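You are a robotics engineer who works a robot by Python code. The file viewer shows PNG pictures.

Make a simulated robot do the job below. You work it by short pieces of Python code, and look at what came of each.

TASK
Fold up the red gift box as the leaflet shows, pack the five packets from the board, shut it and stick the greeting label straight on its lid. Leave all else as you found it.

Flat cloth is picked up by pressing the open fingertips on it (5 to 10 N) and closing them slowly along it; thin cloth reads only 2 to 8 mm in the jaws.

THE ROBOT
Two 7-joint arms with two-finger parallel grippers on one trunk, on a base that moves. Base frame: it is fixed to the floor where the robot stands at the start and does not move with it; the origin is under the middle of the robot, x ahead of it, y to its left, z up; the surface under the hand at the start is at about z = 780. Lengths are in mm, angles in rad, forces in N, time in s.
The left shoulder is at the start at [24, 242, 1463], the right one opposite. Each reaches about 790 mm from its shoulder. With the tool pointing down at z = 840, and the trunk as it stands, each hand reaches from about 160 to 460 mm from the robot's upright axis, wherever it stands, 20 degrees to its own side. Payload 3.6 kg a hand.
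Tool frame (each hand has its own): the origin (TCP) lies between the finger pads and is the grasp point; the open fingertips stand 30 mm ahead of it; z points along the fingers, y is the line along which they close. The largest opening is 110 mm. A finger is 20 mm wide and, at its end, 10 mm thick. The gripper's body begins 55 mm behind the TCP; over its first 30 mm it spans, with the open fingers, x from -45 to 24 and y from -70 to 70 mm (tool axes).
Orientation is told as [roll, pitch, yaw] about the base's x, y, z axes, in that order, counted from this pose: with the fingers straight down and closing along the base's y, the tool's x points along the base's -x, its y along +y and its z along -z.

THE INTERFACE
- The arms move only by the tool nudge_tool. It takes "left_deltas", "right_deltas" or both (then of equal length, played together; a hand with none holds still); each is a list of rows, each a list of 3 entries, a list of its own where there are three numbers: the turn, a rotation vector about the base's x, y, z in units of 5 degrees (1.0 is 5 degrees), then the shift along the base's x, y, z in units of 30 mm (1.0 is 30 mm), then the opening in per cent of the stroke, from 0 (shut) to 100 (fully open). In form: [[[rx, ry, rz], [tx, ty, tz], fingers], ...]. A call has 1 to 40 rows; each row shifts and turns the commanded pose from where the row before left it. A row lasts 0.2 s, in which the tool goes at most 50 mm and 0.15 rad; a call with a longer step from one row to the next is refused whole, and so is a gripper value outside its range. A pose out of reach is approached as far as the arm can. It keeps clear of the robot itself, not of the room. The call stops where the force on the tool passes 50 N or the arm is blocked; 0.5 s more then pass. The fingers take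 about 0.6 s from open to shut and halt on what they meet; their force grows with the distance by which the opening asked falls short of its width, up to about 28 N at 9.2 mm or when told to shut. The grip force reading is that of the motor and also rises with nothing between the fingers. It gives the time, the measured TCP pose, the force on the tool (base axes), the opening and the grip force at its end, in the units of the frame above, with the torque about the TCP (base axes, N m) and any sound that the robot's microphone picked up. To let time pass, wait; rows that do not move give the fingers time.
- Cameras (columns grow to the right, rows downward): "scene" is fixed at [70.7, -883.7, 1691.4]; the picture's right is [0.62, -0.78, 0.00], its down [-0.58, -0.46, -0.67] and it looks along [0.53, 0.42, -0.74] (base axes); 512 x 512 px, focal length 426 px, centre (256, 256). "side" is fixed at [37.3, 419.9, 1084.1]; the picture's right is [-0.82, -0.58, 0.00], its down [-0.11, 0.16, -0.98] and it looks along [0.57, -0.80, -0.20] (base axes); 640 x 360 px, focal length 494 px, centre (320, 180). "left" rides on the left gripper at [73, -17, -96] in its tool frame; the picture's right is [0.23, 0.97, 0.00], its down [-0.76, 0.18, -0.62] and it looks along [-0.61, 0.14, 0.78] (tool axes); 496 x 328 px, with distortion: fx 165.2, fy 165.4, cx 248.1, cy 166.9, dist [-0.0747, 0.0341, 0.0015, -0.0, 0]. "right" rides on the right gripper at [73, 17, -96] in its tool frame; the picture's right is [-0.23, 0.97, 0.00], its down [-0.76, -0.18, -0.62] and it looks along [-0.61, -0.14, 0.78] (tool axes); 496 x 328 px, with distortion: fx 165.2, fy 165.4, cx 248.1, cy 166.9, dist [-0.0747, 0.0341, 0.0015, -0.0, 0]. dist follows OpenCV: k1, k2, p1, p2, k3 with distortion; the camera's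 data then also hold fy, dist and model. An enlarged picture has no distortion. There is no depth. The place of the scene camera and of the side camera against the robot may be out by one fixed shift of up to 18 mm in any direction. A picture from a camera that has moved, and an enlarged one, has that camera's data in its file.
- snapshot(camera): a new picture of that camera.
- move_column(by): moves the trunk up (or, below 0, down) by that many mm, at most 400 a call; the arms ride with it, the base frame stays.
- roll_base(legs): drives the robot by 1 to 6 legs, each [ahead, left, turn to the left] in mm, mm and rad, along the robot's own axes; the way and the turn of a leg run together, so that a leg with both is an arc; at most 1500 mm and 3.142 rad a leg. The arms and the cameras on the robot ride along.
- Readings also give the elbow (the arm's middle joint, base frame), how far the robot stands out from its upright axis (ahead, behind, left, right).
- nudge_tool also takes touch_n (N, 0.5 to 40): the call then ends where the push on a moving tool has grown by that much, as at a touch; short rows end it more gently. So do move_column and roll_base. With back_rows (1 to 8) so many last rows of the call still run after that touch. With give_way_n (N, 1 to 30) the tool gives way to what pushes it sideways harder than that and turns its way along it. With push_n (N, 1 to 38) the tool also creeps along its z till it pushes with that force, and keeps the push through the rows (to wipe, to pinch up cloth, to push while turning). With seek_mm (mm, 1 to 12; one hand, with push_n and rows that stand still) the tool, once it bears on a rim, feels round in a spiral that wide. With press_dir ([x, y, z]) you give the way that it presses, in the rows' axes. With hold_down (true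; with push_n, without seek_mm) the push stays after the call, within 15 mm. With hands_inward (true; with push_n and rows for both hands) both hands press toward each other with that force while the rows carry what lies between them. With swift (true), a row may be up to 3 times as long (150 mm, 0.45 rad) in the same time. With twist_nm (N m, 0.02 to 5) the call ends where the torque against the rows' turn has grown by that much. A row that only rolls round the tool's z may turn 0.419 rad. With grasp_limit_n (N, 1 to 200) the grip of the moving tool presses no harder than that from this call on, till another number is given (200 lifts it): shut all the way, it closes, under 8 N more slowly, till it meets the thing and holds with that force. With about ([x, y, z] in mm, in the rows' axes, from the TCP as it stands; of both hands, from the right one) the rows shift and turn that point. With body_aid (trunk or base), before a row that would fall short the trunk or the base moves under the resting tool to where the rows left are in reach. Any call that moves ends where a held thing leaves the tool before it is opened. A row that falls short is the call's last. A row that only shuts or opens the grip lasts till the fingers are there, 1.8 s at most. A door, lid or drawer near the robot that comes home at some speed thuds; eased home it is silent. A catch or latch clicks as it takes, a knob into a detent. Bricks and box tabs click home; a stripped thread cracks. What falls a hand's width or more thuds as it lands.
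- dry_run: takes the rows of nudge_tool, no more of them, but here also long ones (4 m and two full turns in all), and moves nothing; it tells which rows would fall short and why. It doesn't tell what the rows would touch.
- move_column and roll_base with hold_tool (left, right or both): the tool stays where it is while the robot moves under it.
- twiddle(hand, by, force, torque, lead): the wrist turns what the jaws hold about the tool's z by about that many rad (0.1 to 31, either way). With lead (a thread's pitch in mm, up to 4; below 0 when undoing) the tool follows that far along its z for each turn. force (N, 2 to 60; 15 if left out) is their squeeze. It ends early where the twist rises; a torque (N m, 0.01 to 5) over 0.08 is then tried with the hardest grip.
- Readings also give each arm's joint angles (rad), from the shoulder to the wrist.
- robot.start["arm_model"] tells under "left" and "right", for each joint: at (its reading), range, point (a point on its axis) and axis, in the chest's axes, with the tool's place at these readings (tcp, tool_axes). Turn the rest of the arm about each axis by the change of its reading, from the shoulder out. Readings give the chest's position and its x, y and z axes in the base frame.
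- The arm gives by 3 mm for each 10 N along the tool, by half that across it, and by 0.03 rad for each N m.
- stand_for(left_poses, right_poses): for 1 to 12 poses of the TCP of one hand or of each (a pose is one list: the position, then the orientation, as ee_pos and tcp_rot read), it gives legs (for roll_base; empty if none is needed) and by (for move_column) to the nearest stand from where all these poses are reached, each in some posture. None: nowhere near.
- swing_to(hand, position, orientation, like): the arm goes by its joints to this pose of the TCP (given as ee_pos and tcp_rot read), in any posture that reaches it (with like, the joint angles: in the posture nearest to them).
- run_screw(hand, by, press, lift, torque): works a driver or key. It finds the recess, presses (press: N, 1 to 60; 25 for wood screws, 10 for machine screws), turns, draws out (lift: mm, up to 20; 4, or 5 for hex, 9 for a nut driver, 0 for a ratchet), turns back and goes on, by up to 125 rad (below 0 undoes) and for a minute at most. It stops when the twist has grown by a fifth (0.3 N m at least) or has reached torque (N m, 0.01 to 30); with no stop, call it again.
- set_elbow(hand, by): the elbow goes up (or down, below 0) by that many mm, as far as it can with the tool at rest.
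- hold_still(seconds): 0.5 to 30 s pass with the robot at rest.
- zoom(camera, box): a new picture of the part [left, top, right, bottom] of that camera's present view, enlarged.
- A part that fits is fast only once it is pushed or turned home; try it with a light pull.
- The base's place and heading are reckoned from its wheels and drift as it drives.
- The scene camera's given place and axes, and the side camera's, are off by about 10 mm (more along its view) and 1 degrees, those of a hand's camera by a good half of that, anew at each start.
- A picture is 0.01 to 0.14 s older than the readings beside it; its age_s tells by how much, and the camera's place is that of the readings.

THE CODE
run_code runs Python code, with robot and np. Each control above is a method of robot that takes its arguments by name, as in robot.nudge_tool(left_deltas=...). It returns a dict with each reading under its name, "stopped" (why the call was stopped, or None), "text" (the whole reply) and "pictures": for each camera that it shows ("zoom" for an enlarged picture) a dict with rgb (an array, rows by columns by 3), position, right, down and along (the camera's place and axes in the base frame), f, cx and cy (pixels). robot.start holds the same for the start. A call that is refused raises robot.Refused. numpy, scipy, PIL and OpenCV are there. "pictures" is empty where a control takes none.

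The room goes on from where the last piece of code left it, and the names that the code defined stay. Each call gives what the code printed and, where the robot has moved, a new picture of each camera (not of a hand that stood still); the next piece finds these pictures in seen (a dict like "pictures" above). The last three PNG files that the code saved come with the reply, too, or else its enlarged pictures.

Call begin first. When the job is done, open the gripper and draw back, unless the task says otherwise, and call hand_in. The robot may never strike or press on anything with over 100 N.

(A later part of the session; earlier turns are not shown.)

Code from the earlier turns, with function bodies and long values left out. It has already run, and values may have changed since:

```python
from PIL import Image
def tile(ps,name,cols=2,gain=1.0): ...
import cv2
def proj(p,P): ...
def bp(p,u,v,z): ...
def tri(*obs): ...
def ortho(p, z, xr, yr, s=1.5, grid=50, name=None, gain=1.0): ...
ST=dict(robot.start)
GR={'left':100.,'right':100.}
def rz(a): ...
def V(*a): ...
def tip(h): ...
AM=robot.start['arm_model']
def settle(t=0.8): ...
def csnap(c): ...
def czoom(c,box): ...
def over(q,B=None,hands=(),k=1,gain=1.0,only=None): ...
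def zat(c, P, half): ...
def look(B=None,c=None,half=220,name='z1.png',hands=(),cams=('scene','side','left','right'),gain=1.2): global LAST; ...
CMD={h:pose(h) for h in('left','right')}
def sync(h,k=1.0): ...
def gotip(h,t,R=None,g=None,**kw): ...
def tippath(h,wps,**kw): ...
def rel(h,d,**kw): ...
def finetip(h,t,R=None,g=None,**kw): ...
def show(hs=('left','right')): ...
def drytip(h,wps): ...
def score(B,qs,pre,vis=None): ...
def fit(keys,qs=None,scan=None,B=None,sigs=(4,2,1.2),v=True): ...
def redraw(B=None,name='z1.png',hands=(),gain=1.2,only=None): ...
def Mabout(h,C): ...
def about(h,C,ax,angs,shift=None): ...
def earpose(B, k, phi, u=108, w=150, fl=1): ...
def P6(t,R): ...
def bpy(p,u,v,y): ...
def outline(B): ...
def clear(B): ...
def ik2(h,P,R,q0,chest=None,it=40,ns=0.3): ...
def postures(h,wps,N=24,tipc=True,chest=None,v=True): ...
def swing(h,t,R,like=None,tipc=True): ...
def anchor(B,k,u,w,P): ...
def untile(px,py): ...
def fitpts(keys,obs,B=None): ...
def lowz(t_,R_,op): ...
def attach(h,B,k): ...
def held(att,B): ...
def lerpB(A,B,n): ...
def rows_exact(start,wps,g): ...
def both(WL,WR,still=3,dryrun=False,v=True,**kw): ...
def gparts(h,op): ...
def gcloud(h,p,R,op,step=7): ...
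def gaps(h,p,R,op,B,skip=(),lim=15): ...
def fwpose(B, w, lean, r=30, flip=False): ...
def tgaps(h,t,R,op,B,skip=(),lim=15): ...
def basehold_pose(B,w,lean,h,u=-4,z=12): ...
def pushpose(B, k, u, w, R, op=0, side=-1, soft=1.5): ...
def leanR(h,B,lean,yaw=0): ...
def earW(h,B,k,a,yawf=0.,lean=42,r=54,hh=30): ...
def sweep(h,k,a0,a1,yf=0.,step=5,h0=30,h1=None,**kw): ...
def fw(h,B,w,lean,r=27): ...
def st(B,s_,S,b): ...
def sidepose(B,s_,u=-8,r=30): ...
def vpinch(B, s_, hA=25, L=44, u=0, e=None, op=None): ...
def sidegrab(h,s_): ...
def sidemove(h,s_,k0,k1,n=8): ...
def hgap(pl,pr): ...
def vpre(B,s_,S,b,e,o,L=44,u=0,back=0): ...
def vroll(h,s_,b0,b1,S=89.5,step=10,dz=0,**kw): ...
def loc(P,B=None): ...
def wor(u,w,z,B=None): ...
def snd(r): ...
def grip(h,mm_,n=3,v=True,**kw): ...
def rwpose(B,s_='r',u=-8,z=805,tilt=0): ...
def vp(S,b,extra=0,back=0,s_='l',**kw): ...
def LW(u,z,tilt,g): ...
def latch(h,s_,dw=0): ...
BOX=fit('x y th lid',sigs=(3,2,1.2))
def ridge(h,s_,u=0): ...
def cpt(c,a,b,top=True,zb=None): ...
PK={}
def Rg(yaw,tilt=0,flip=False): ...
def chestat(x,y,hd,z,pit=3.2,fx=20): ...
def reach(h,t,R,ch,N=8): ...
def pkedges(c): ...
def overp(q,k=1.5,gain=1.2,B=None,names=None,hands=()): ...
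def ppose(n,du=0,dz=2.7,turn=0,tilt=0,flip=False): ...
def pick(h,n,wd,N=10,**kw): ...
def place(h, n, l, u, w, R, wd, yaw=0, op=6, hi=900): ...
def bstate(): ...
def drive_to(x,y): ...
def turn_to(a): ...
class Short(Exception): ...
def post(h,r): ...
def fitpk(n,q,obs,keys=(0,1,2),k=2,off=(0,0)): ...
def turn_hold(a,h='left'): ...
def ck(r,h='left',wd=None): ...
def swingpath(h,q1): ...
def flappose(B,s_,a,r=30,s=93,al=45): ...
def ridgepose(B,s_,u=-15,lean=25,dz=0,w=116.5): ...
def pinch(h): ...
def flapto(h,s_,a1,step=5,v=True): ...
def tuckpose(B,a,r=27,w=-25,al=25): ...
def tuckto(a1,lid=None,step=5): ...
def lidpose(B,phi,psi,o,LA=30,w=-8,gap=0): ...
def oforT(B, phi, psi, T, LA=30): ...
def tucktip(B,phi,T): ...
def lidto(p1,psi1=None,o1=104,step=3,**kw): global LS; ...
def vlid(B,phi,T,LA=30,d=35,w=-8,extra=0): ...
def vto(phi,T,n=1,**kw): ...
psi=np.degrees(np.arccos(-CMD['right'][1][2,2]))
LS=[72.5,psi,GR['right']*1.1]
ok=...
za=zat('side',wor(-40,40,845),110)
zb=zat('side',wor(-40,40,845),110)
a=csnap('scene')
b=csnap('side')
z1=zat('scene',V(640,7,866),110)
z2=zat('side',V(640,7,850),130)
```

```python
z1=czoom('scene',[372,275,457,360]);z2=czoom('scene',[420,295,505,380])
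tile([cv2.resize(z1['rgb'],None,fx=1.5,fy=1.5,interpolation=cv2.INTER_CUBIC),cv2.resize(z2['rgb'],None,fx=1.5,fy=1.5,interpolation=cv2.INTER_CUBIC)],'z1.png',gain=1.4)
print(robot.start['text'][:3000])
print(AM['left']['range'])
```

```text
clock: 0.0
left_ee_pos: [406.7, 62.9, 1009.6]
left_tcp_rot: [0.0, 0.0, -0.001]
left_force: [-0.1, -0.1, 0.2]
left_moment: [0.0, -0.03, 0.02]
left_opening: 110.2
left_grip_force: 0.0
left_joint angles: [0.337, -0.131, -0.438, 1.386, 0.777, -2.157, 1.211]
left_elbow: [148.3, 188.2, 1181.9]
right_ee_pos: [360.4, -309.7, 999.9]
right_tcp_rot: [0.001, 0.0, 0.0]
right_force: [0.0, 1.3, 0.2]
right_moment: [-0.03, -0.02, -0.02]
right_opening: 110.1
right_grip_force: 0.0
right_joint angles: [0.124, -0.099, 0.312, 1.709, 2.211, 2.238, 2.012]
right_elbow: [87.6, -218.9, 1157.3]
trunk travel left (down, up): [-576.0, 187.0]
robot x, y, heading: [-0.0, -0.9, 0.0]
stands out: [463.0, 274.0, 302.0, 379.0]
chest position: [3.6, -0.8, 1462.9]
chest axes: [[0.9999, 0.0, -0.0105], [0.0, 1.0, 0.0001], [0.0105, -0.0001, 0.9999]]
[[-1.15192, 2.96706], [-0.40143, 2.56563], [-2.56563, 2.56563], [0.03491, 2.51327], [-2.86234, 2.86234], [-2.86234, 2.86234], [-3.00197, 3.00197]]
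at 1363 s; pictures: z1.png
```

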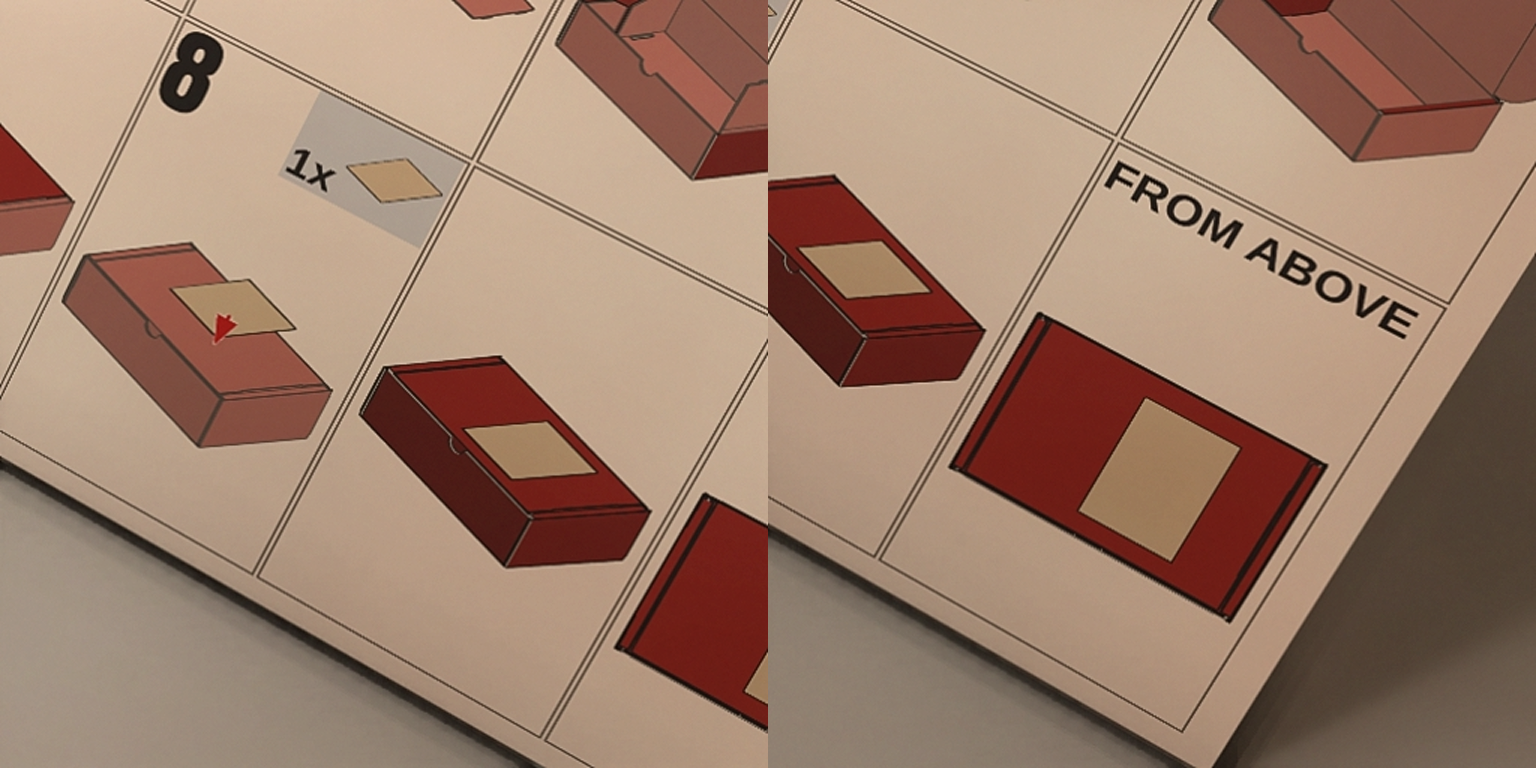

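```python
print(ST['left_joint angles'],ST['left_elbow'],ST['right_joint angles'],ST['right_elbow'],ST['chest position'],ST['stands out'])
for hd,by in((-45,-170),(-35,-200)):
  for z in (1325,):
    ch=chestat(2,by,hd,z)
    print(hd,by,z)
    postures('left',[(V(685,-12,862),Rg(-18.7,0,True)),(V(685,-12,930),Rg(-18.7,0,True))],chest=ch)
    print('unflipped')
    postures('left',[(V(685,-12,862),Rg(-18.7,0)),(V(685,-12,930),Rg(-18.7,0))],chest=ch)
print('place')
postures('left',[(wor(-50,-20,853),Rg(-1.8))]);
```

```text
[0.913, 1.105, -1.19, 2.253, 1.772, -1.888, 0.99] [171.9, 203.5, 1226.8] [0.686, 0.349, -1.147, 1.936, 1.323, -2.217, 0.476] [229.7, -630.2, 1090.5] [21.3, -307.4, 1326.7] [417.0, 282.0, 577.0, 389.0]
-45 -170 1325
0.93 [1.04, 1.24, -1.64, 1.1, -1.74, 1.09, -0.0] -> [1.16, 1.37, -1.59, 1.29, -1.88, 1.28, 0.01] err 0.0 elbow [ 478.2   99.4 1251.1] 1251
0.84 [0.66, 1.21, -1.05, 1.1, -2.02, 1.26, -0.06] -> [0.78, 1.35, -1.1, 1.29, -2.02, 1.39, -0.03] err 0.0 elbow [ 463.2  110.6 1221.8] 1222
0.56 [0.8, 0.21, 1.27, 1.1, 1.89, 1.89, -1.34] -> [0.95, 0.16, 1.33, 1.29, 1.62, 2.06, -1.56] err 0.0 elbow [ 413.7 -109.1 1109.3] 1109
0.53 [0.29, 0.97, -0.22, 1.11, 1.51, -1.63, -2.46] -> [0.24, 1.11, -0.17, 1.29, 1.68, -1.79, -2.3] err 0.001 elbow [ 429.9  104.2 1155.1] 1155
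0.45 [1.23, 0.22, 1.93, 1.1, -0.92, -1.39, 2.55] -> [1.41, 0.18, 1.9, 1.29, -1.01, -1.46, 2.49] err 0.0 elbow [ 460.  -151.3 1199.4] 1199
unflipped
1.06 [0.35, 1.07, -0.45, 1.11, 1.62, -1.51, 0.68] -> [0.33, 1.22, -0.41, 1.29, 1.76, -1.63, 0.82] err 0.001 elbow [ 441.3  111.3 1178.3] 1178
0.91 [0.94, 1.24, -1.48, 1.1, 1.94, -1.13, 0.6] -> [1.01, 1.37, -1.41, 1.29, 1.95, -1.32, 0.74] err 0.0 elbow [ 474.5  103.1 1244. ] 1244
0.89 [0.27, 0.81, 0.07, 1.11, 1.34, -1.82, 0.65] -> [0.23, 0.96, 0.05, 1.29, 1.58, -1.97, 0.85] err 0.0 elbow [ 414.2   82.3 1122.3] 1122
0.59 [0.68, 0.26, 1.09, 1.11, 0.21, -1.99, 0.03] -> [0.84, 0.2, 1.19, 1.29, 0.1, -2.19, -0.01] err 0.001 elbow [ 404.7  -84.  1093. ] 1093
0.55 [0.87, 0.19, 1.38, 1.1, 1.81, 1.82, 1.78] -> [1.01, 0.15, 1.41, 1.29, 1.57, 1.98, 1.58] err 0.0 elbow [ 420.  -121.8 1121.2] 1121
-35 -200 1325
0.86 [1.01, 0.99, -1.4, 0.89, -1.97, 1.29, -0.19] -> [1.18, 1.13, -1.49, 1.11, -2.0, 1.41, -0.14] err 0.0 elbow [ 446.6   83.1 1215.8] 1216
0.51 [0.9, 0.18, 1.16, 0.89, 1.9, 1.78, -1.23] -> [1.0, 0.11, 1.19, 1.11, 1.67, 2.0, -1.45] err 0.0 elbow [ 411.   -91.1 1131.4] 1131
0.42 [0.65, 0.83, -0.5, 0.89, 1.46, -1.64, -2.58] -> [0.65, 0.94, -0.47, 1.11, 1.61, -1.85, -2.39] err 0.0 elbow [ 418.3   73.4 1155.6] 1156
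0.34 [1.25, 0.16, 1.89, 0.89, -1.04, -1.36, 2.66] -> [1.42, 0.1, 1.88, 1.11, -1.09, -1.44, 2.59] err 0.0 elbow [ 446.1 -120.6 1204.2] 1204
unflipped
0.85 [0.71, 0.89, -0.69, 0.89, 1.56, -1.56, 0.57] -> [0.73, 1.01, -0.67, 1.11, 1.69, -1.75, 0.74] err 0.001 elbow [ 424.6   80.  1169.4] 1169
0.84 [0.59, 0.7, -0.15, 0.89, 1.23, -1.79, 0.52] -> [0.58, 0.8, -0.17, 1.11, 1.45, -2.03, 0.74] err 0.0 elbow [ 406.7   52.  1129.9] 1130
0.55 [0.81, 0.23, 0.95, 0.89, 0.12, -1.86, 0.01] -> [0.91, 0.15, 1.05, 1.11, 0.06, -2.1, 0.0] err 0.0 elbow [ 403.8  -71.4 1117.4] 1117
0.49 [0.95, 0.16, 1.26, 0.89, 1.81, 1.73, 1.9] -> [1.05, 0.09, 1.28, 1.11, 1.61, 1.94, 1.69] err 0.0 elbow [ 415.2  -99.5 1139.9] 1140
0.13 [0.77, 0.92, -0.86, 0.89, -2.36, 1.49, 2.84] -> [0.82, 1.06, -0.87, 1.11, -2.38, 1.65, 2.87] err 0.0 elbow [ 430.2   83.2 1181.2] 1181
place
0.44 [1.29, 0.04, -1.99, 1.36, -2.2, 1.29, -2.08] -> [1.29, 0.04, -1.99, 1.36, -2.2, 1.29, -2.08] err 0.0 elbow [ 331.3  -78.5 1211.5] 1212
0.39 [0.61, -0.01, -1.01, 1.36, 1.16, -2.06, 1.65] -> [0.61, -0.01, -1.01, 1.36, 1.16, -2.06, 1.65] err 0.0 elbow [ 218.2  -92.4 1069.6] 1070
0.03 [0.29, -0.37, -0.42, 1.36, 2.16, 2.15, 2.83] -> [0.29, -0.37, -0.42, 1.36, 2.16, 2.15, 2.83] err 0.0 elbow [ 134.6 -189.7 1054.2] 1054
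0.02 [0.55, -0.05, -0.92, 1.36, 2.78, 2.11, -2.98] -> [0.55, -0.05, -0.92, 1.36, 2.78, 2.11, -2.98] err 0.0 elbow [ 203.9 -104.  1061.6] 1062
at 1363 s; pictures: none, as the robot has not moved
```

```python
sync('left');sync('right')
gotip('right',V(330,-470,980))
drive_to(2,-170);turn_to(-45);settle(0.6);sync('left');sync('right');show()
print(ST['left_joint angles'],ST['left_elbow'],ST['chest position'])
```

```text
R tip [ 328.3 -471.8  981.7] rpy [-12.   -0.2  88.1] F [ 0.4 -0.6  0.2] M [0.02, -0.01, -0.02] op 62.1 g 0.1 
None [   1.1 -175.1   -0. ]
None [   1.8 -169.1   -0.8]
L tip [ 422.3 -212.1  990.3] rpy [  0.2   0.1 -85. ] F [0.5 0.  0.6] M [0.01, 0.05, 0.02] op 55.3 g 0.0 
R tip [ 120.  -518.5  982.7] rpy [-12.    0.   43.5] F [-0.1 -0.7  0.5] M [-0.04, 0.01, -0.01] op 62.1 g 0.1 
[0.913, 1.103, -1.19, 2.251, 1.772, -1.888, 0.99] [480.0, 71.1, 1224.6] [17.3, -184.6, 1325.8]
at 1370 s; pictures: scene, right, left, side
```

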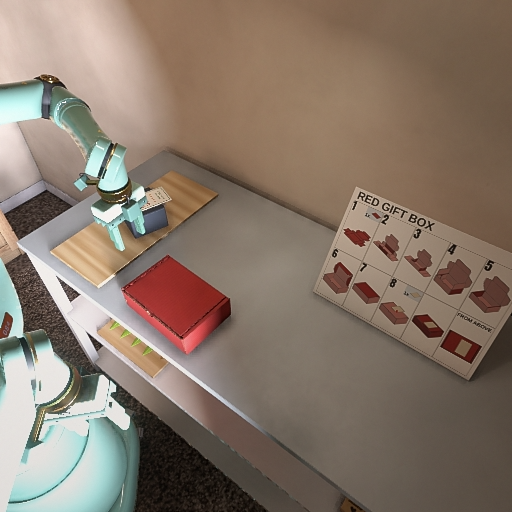

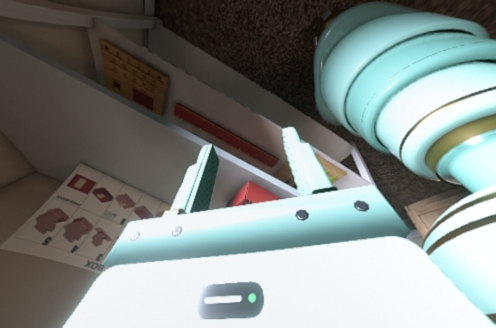

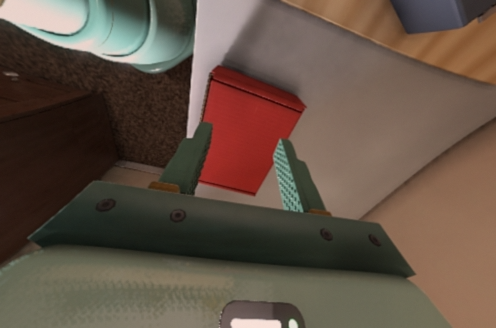

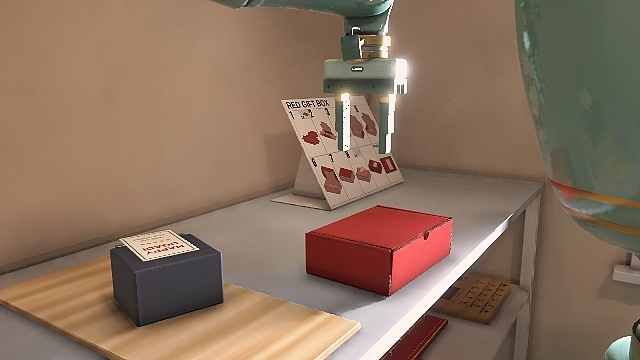

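```python
wps=[(V(560,-110,980),Rg(-55),100),(V(680,-12,920),Rg(-18.7),100)]
print(drytip('left',wps))
ck(tippath('left',wps,still=3))
print(ST['left_joint angles'],ST['left_elbow'])
qa=csnap('left')
LC=np.array([[596.8,61.8,866.5],[572.1,-10.9,866.5],[681,-47.4,866.5],[707.7,24,866.5]])
print(proj(qa,LC))
za=czoom('left',[100,0,400,198])
tile([cv2.resize(qa['rgb'],None,fx=2,fy=2,interpolation=cv2.INTER_CUBIC),cv2.resize(za['rgb'],None,fx=2,fy=2,interpolation=cv2.INTER_CUBIC)],'z1.png',cols=1)
```

```text
every row is in reach
L tip [679.4 -11.2 918.6] rpy [ -0.1  -0.2 -18.4] F [-0.1  0.7  0.2] M [0.0, -0.02, 0.0] op 110.1 g 0.1 
[0.73, 1.333, -1.077, 1.288, 1.876, -1.358, 0.756] [459.9, 133.7, 1257.7]
[[322.6   9.9]
 [227.9 -23.4]
 [213.2 120.4]
 [275.8 135.3]]
at 1373 s; pictures: scene, left, side, z1.png
```

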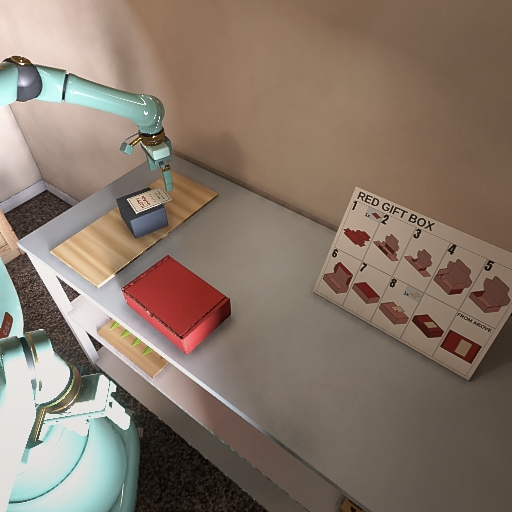

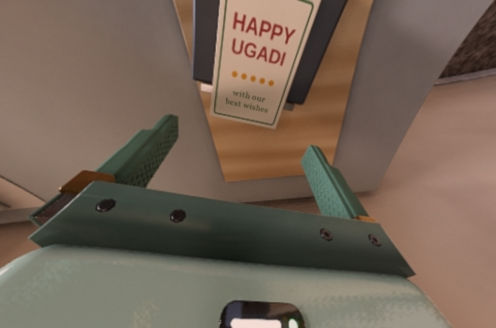

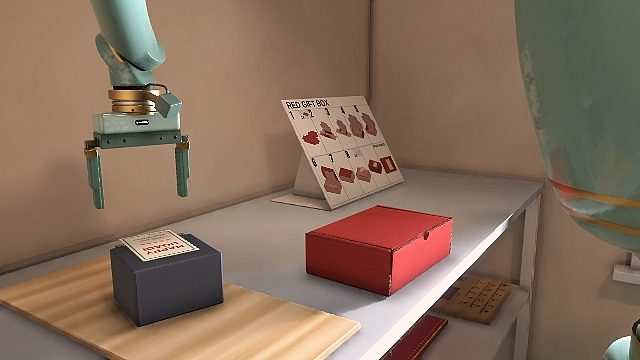

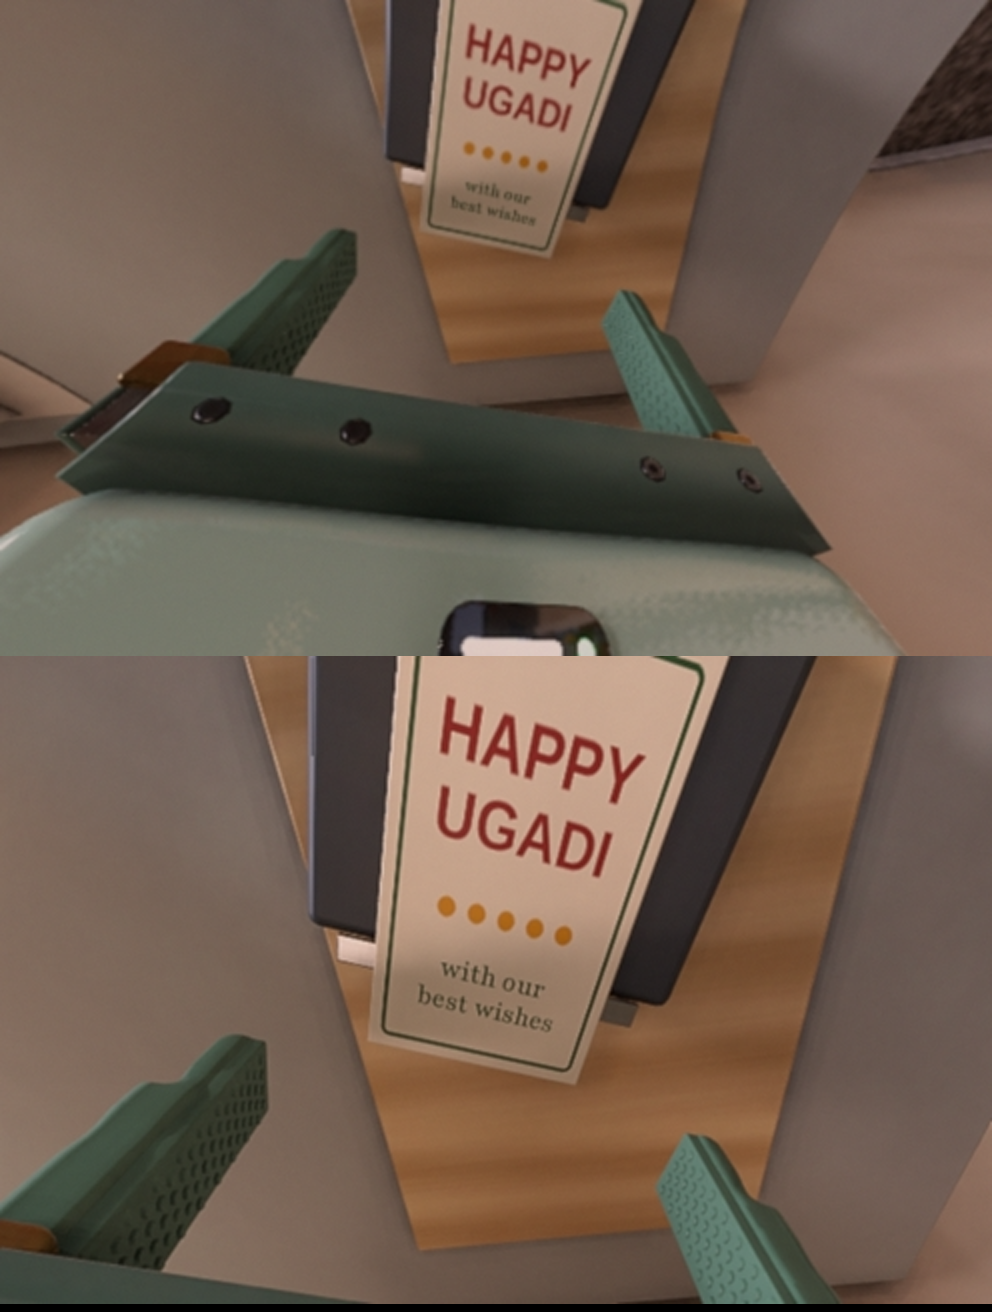

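```python
zs_a=zat('side',V(680,-10,880),110)
wps=[(V(680,-12,920),Rg(-80),100),(V(680,-12,920),Rg(-140),100),(V(682,-12,905),Rg(-198.7),100)]
print(drytip('left',wps))
ck(tippath('left',wps,still=3,deg=8))
print(ST['left_joint angles'],ST['left_elbow'])
qb=csnap('left');print(proj(qb,LC))
zb=czoom('left',[150,85,350,217])
zs=zat('side',V(680,-10,880),90)
tile([cv2.resize(zb['rgb'],None,fx=2,fy=2,interpolation=cv2.INTER_CUBIC),cv2.resize(zs['rgb'],None,fx=1.5,fy=1.5,interpolation=cv2.INTER_CUBIC)],'z1.png',cols=1)
```

```text
every row is in reach
L tip [682.3 -10.1 904.6] rpy [  0.   -0.2 161.6] F [ 0.1 -0.5 -0.8] M [-0.04, 0.0, 0.02] op 110.1 g 0.0 
[0.634, 1.286, -0.948, 1.237, 1.843, -1.386, -2.402] [458.3, 130.6, 1239.5]
[[203.3 183.5]
 [255.9 191.8]
 [283.1 119.5]
 [210.2 101. ]]
at 1379 s; pictures: scene, left, side, z1.png
```

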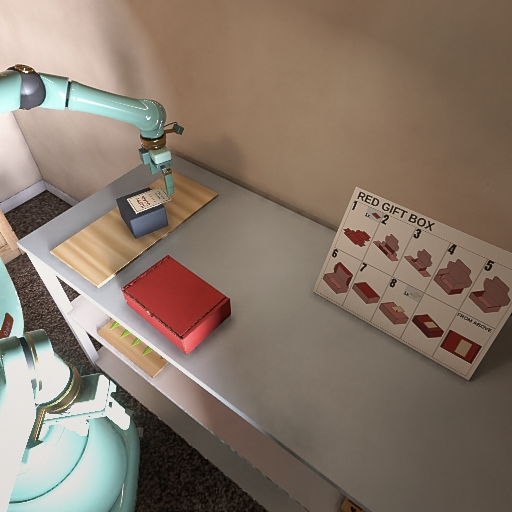

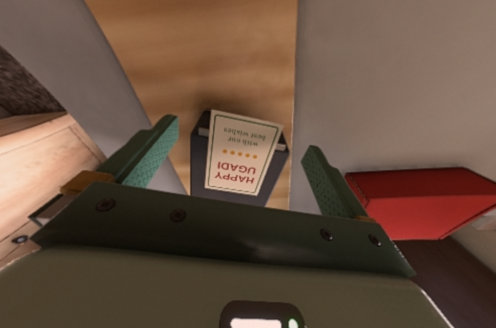

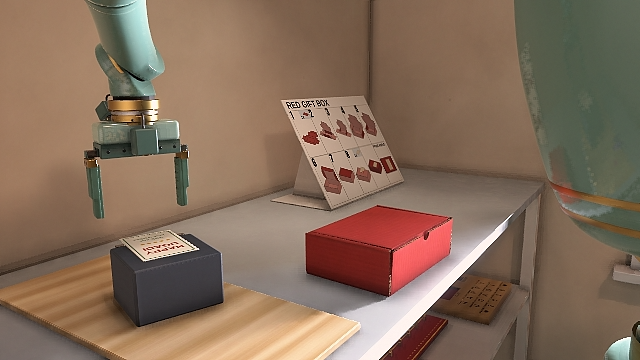

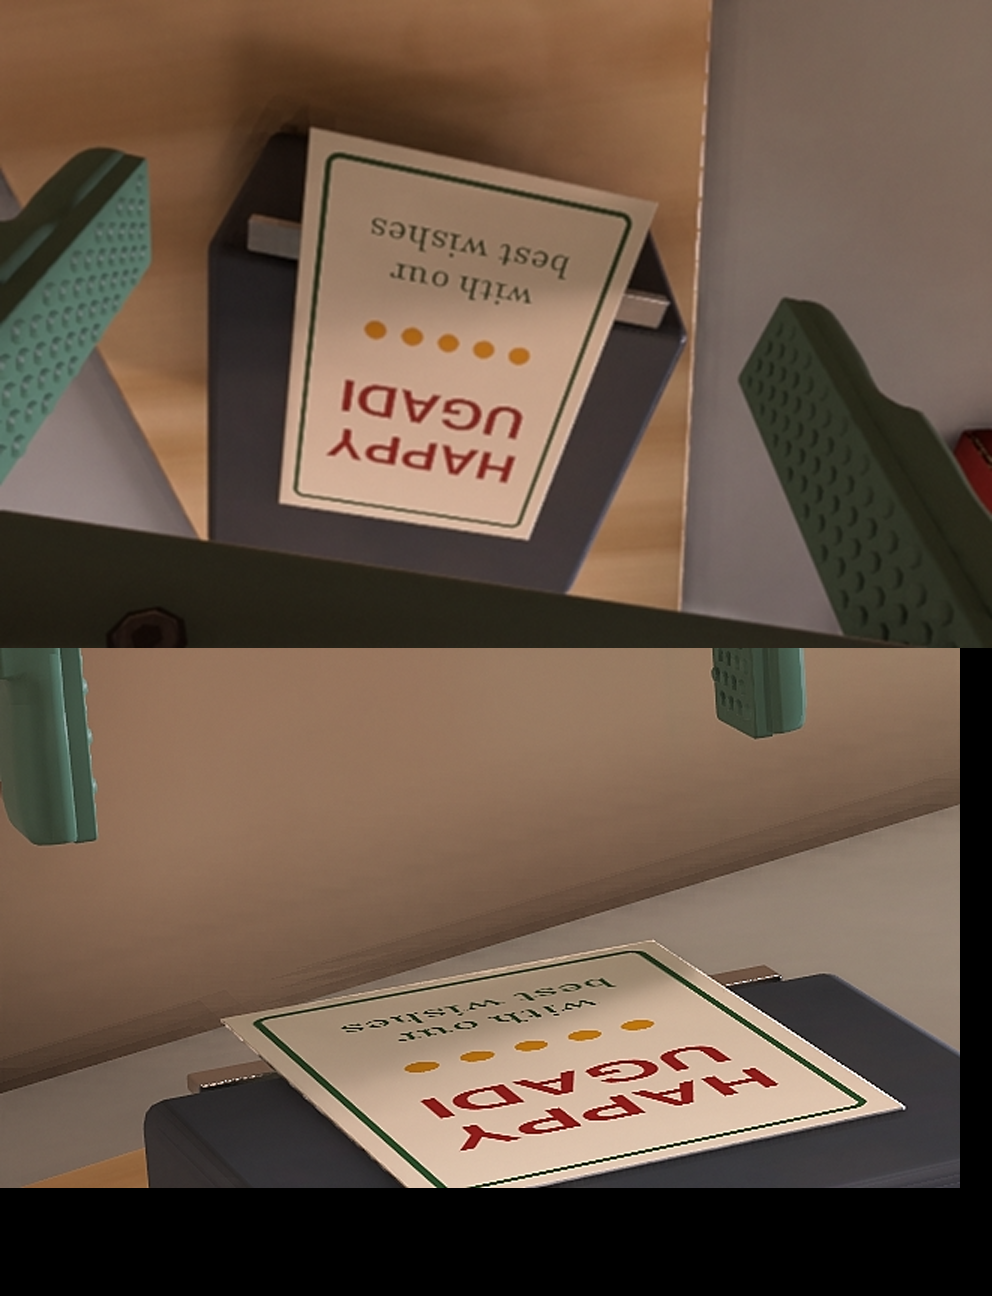

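```python
def h2(u,v): return (u/2-0.25,v/2-0.25)
# za was shown at rows 656+
A={'cR':h2(369,1039-656),'cL':h2(577,1083-656),'d1':h2(446,906-656),'d3':h2(506,921-656),'d5':h2(564,936-656),'barR':h2(338,961-656),'barL':h2(630,1027-656)}
Bq={'cR':h2(657,202),'cL':h2(310,127),'d1':h2(519,356),'d3':h2(448,343),'d5':h2(375,329),'barR':h2(669,305),'barL':h2(248,222)}
T={}
for k in A:
    T[k],e=tri((za,*A[k]),(zb,*Bq[k]));print(k,T[k],e)
zl=np.mean([T[k][2] for k in('cR','cL','d1','d3','d5')])
for k,uv in {'cL':(310,127),'cR':(657,202),'nR':(528,540),'nL':(279,501),'barR':(669,299),'barL':(250,214)}.items(): print(k,bp(zb,*h2(*uv),zl))
print(np.linalg.norm(T['cR']-T['cL']),np.degrees(np.arctan2(*(T['cL']-T['cR'])[[1,0]]))-90)
Image.fromarray(ortho(zb,zl,(540,740),(-90,110),s=4,grid=20)).save('z1.png')
```

```text
cR [674.4 -49.  865.4] [0.7, 0.7]
cL [699.1  24.5 865.5] [0.5, 0.5]
d1 [635.9 -15.1 866.7] [0.8, 0.8]
d3 [641.8   2.6 866.6] [0.8, 0.8]
d5 [647.9  20.3 866.4] [0.7, 0.7]
barR [647.6 -52.4 866.8] [0.5, 0.5]
barL [679.5  43.2 866. ] [0.9, 0.9]
cL [699.4  24.8 866.1]
cR [674.9 -48.2 866.1]
nR [563.5 -11.6 866.1]
nL [589.1  62.  866.1]
barR [649.  -52.  866.1]
barL [681.4  43.1 866.1]
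77.54274381361758 -18.60464678292726
at 1379 s; pictures: z1.png
```

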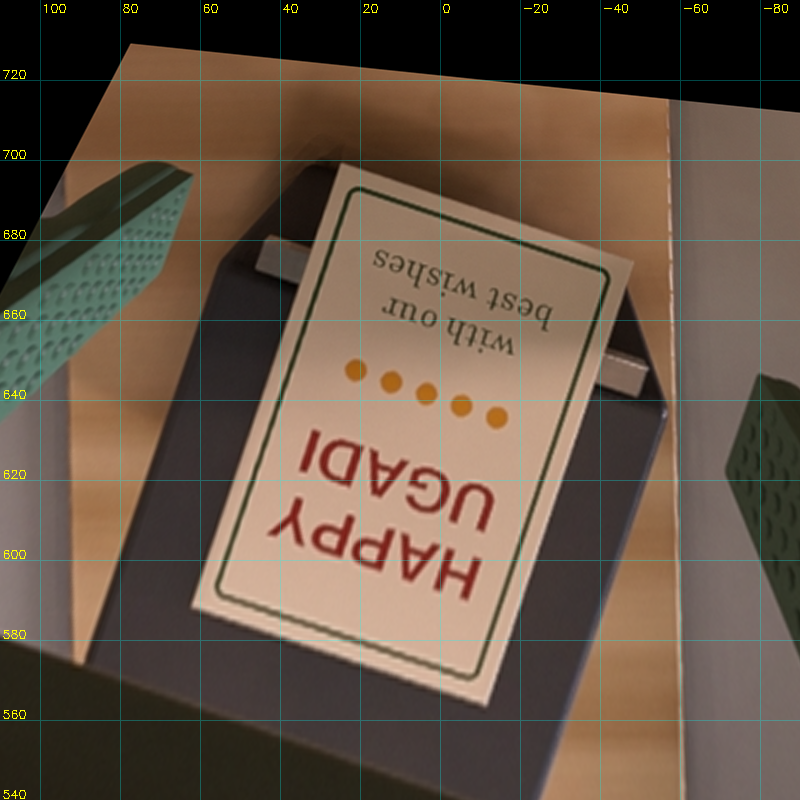

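```python
RL=Rg(-198.5);ax=rz(-18.5)@V(1,0,0);E=V(686.9,-12.0,866.0)
G=E-10.5*ax
finetip('left',G+V(0,0,10),RL,80,mm=10)
show('left')
q1=czoom('left',[130,60,370,219]);s1=zat('side',V(680,-10,870),80)
tile([over(q1,None,['left'],k=2),over(s1,None,(),k=1.5)],'z1.png',cols=1)
```

```text
L tip [676.   -8.8 876.7] rpy [  0.1  -0.3 161.5] F [-0.5 -0.7 -0.3] M [0.01, 0.01, 0.03] op 88.0 g 0.1
at 1383 s; pictures: scene, left, side, z1.png
```

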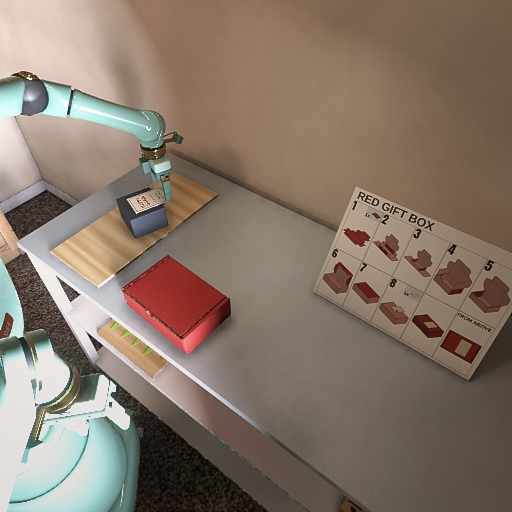

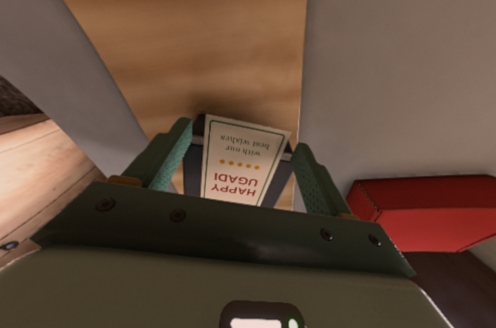

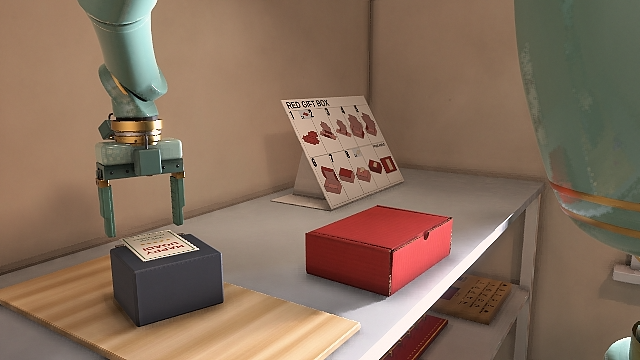

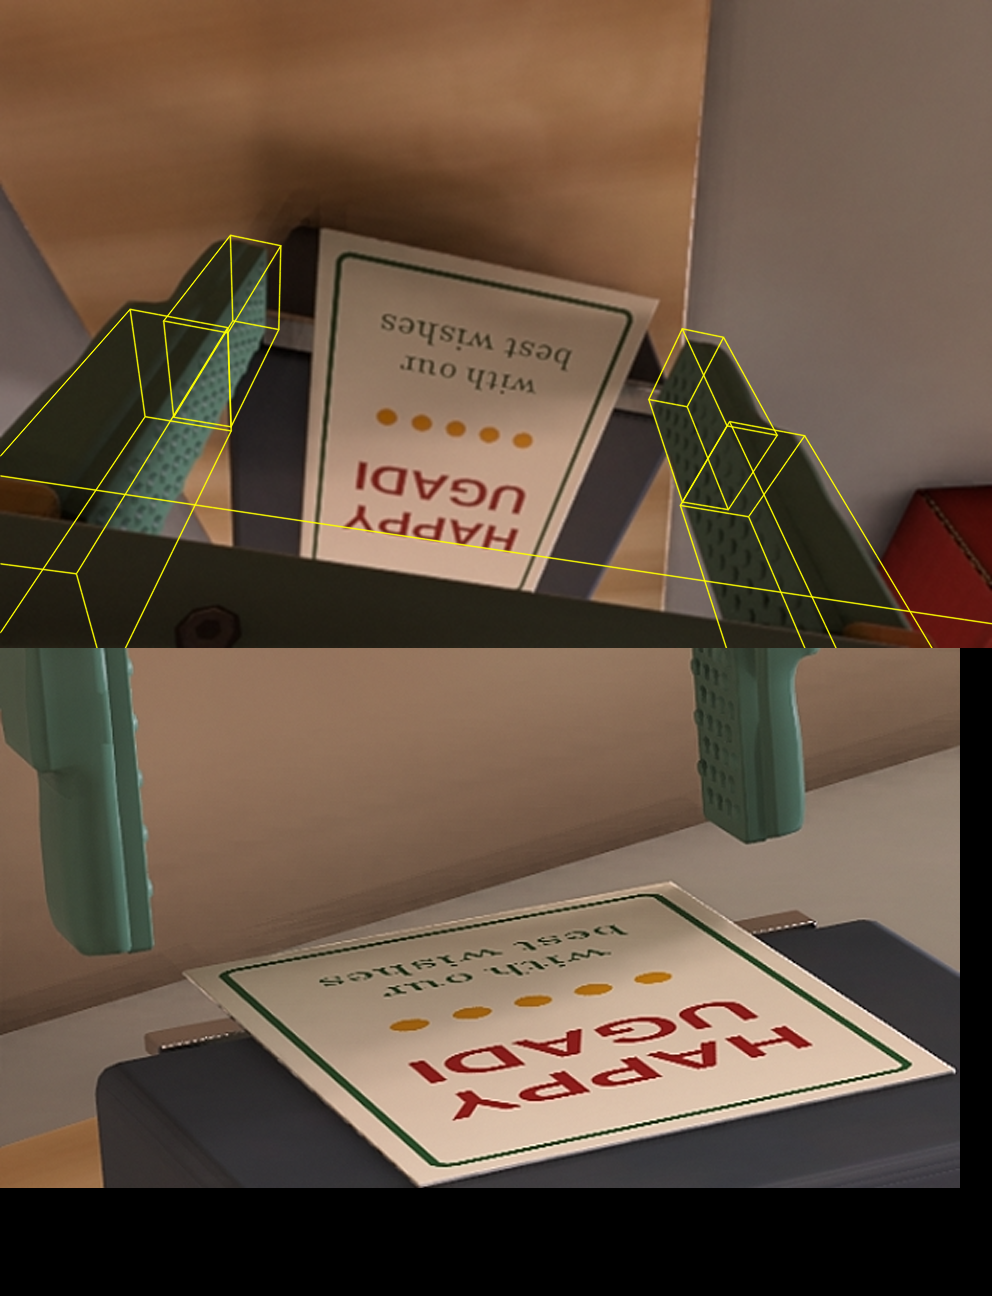

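```python
ck(gotip('left',G+V(0,0,-4),RL,mm=3,touch_n=3,still=3))
finetip('left',G+V(0,0,-4),RL,mm=3,tol=0.7)
grip('left',80,n=4)
q1=czoom('left',[160,80,340,199]);s1=zat('side',V(680,-10,865),70)
tile([over(q1,None,(),k=2),over(s1,None,(),k=1.5)],'z1.png',cols=1)
```

```text
L tip [676.6  -7.8 862.2] rpy [  0.1  -0.3 161.5] F [-0.3  0.5  0. ] M [0.02, 0.05, -0.01] op 88.0 g 0.1 
L tip [678.   -9.6 862.3] rpy [  0.1  -0.3 161.5] F [-0.4  0.2 -0.3] M [0.01, 0.0, -0.02] op 80.1 g 1.0
at 1389 s; pictures: scene, left, side, z1.png
```

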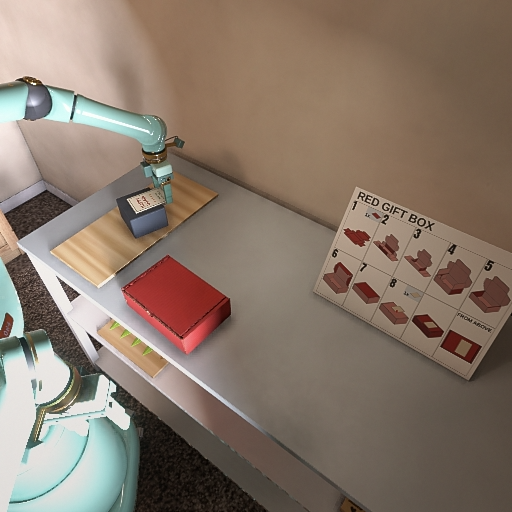

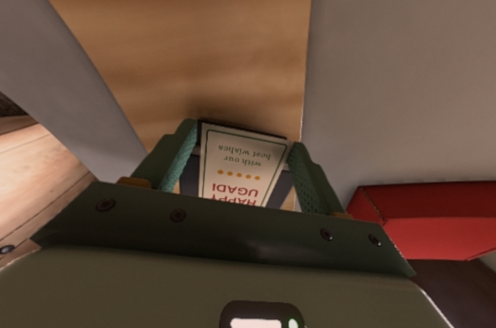

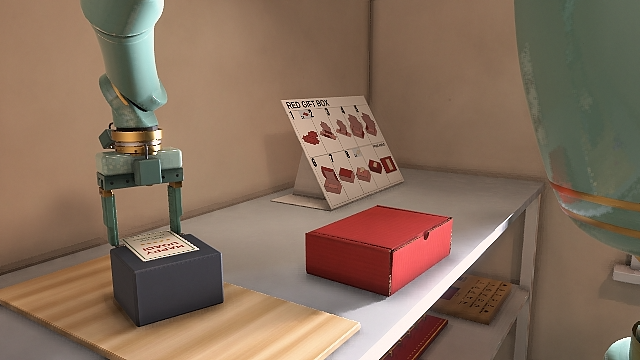

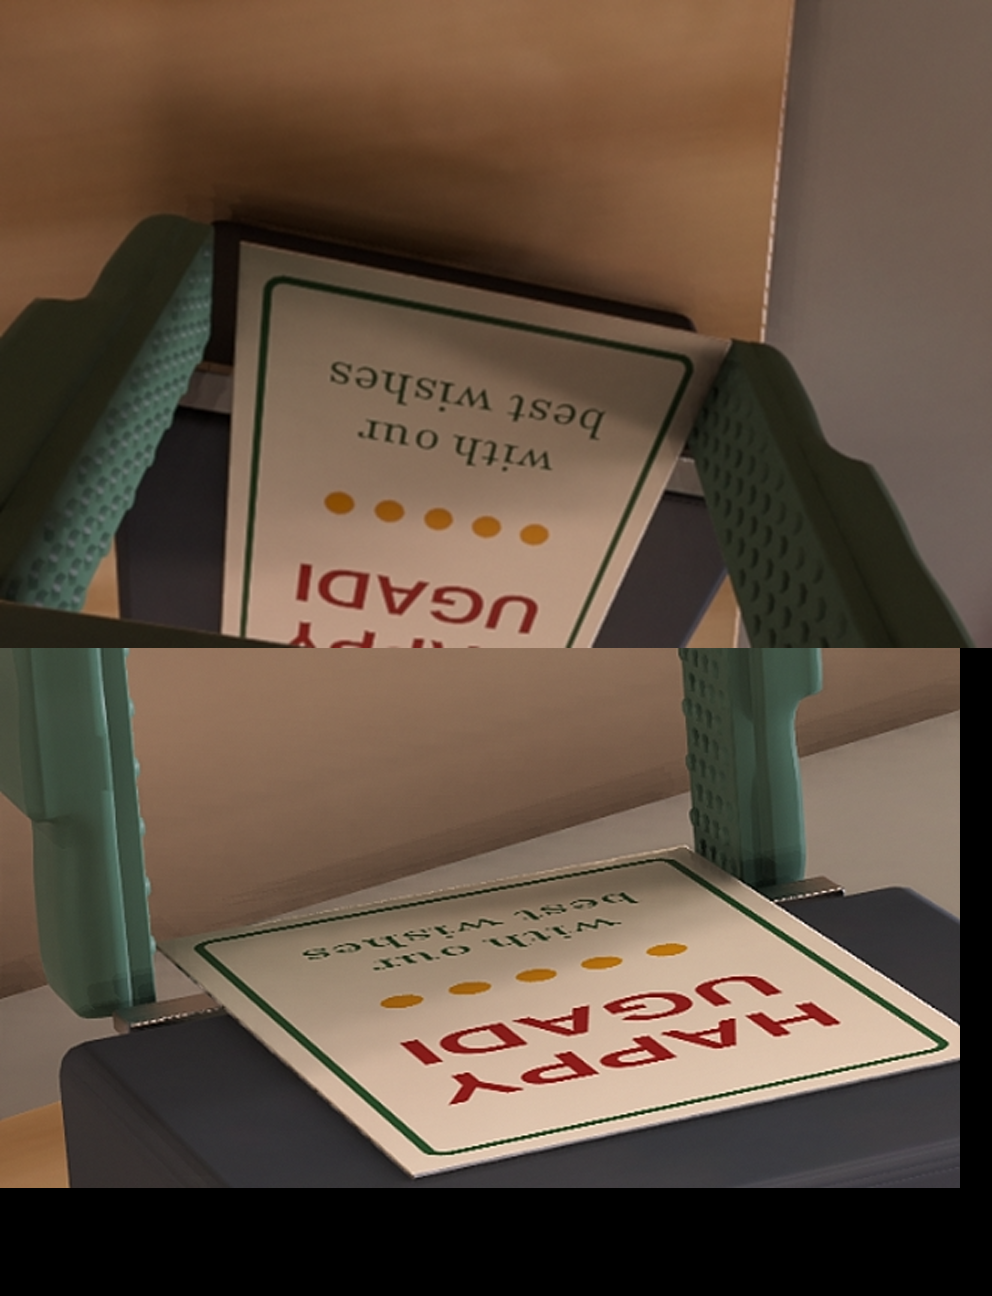

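```python
t0=tip('left');tg=t0+RL[:,1]*1.6-ax*1.0;tg[2]=861.8
gotip('left',CMD['left'][0]+30*RL[:,2]+(tg-t0),RL,mm=2,still=3);print(tg)
grip('left',75.5,n=5)
q1=czoom('left',[160,80,340,199]);s1=zat('side',V(680,-10,865),70)
tile([over(q1,None,(),k=2),over(s1,None,(),k=1.5)],'z1.png',cols=1)
```

```text
L tip [676.2 -10.4 861.7] rpy [  0.   -0.3 161.5] F [-0.6 -0.1  0.4] M [0.01, -0.02, -0.01] op 80.0 g 0.1 
[676.6 -10.8 861.8]
L tip [676.  -10.3 862.2] rpy [  0.   -0.3 161.5] F [ 0.1 -0.4 -0.2] M [0.03, 0.0, 0.03] op 76.0 g 2.7
at 1392 s; pictures: scene, left, side, z1.png
```

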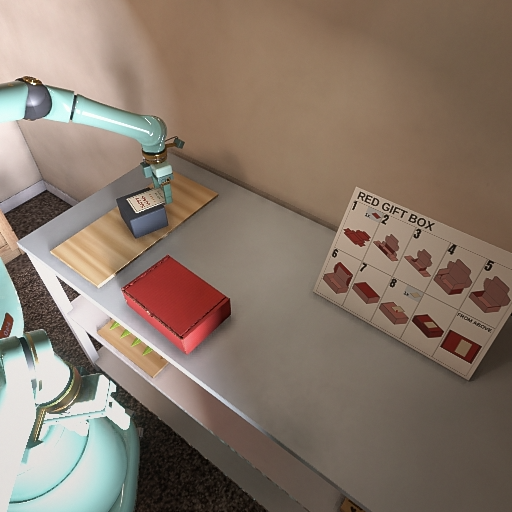

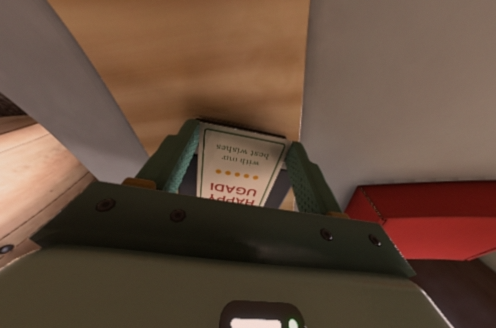

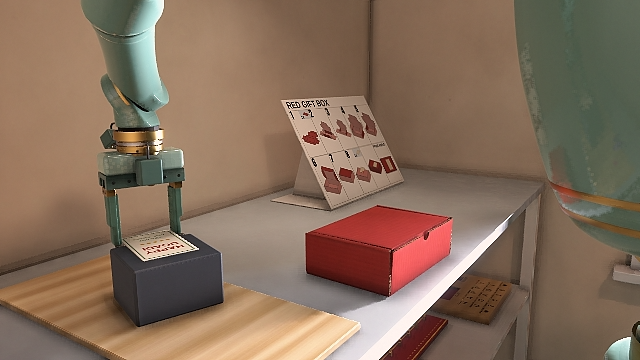

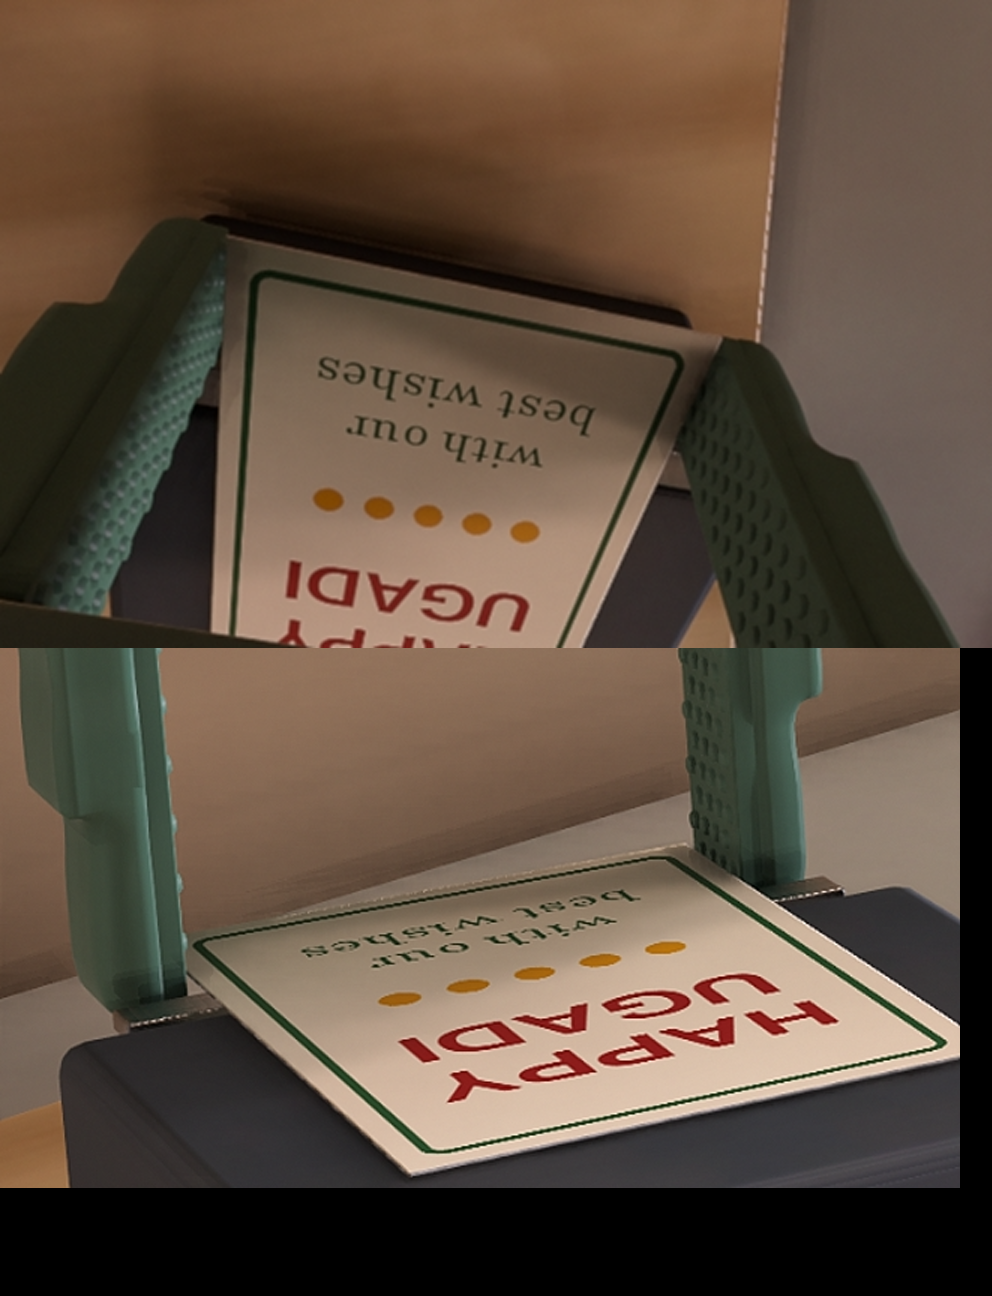

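```python
grip('left',72,n=5,grasp_limit_n=5)
r=rel('left',[0,0,4],mm=1,still=3)
q1=czoom('left',[160,80,340,199]);s1=zat('side',V(655,-3,865),80)
tile([over(q1,None,(),k=2),over(s1,None,(),k=1.5)],'z1.png',cols=1)
print(r['text'][-300:])
```

```text
L tip [676.3 -10.2 862.3] rpy [  0.   -0.3 161.5] F [ 0.3  0.3 -0.7] M [0.0, -0.01, 0.0] op 75.7 g 5.8 
L tip [676.5 -11.5 864.3] rpy [  0.   -0.3 161.5] F [-0.1  0.   0.3] M [0.0, 0.01, -0.02] op 75.7 g 5.7 
out the tool's z of: [0.524, -5.411]
trunk travel left (down, up): [-440.0, 323.0]
robot x, y, heading: [1.8, -169.1, -0.778]
stands out: [453.0, 311.0, 660.0, 505.0]
chest position: [16.0, -183.9, 1325.7]
chest axes: [[0.7126, -0.6996, -0.0529], [0.7006, 0.7136, -0.0001], [0.0378, -0.0369, 0.9986]]
at 1395 s; pictures: scene, left, side, z1.png
```

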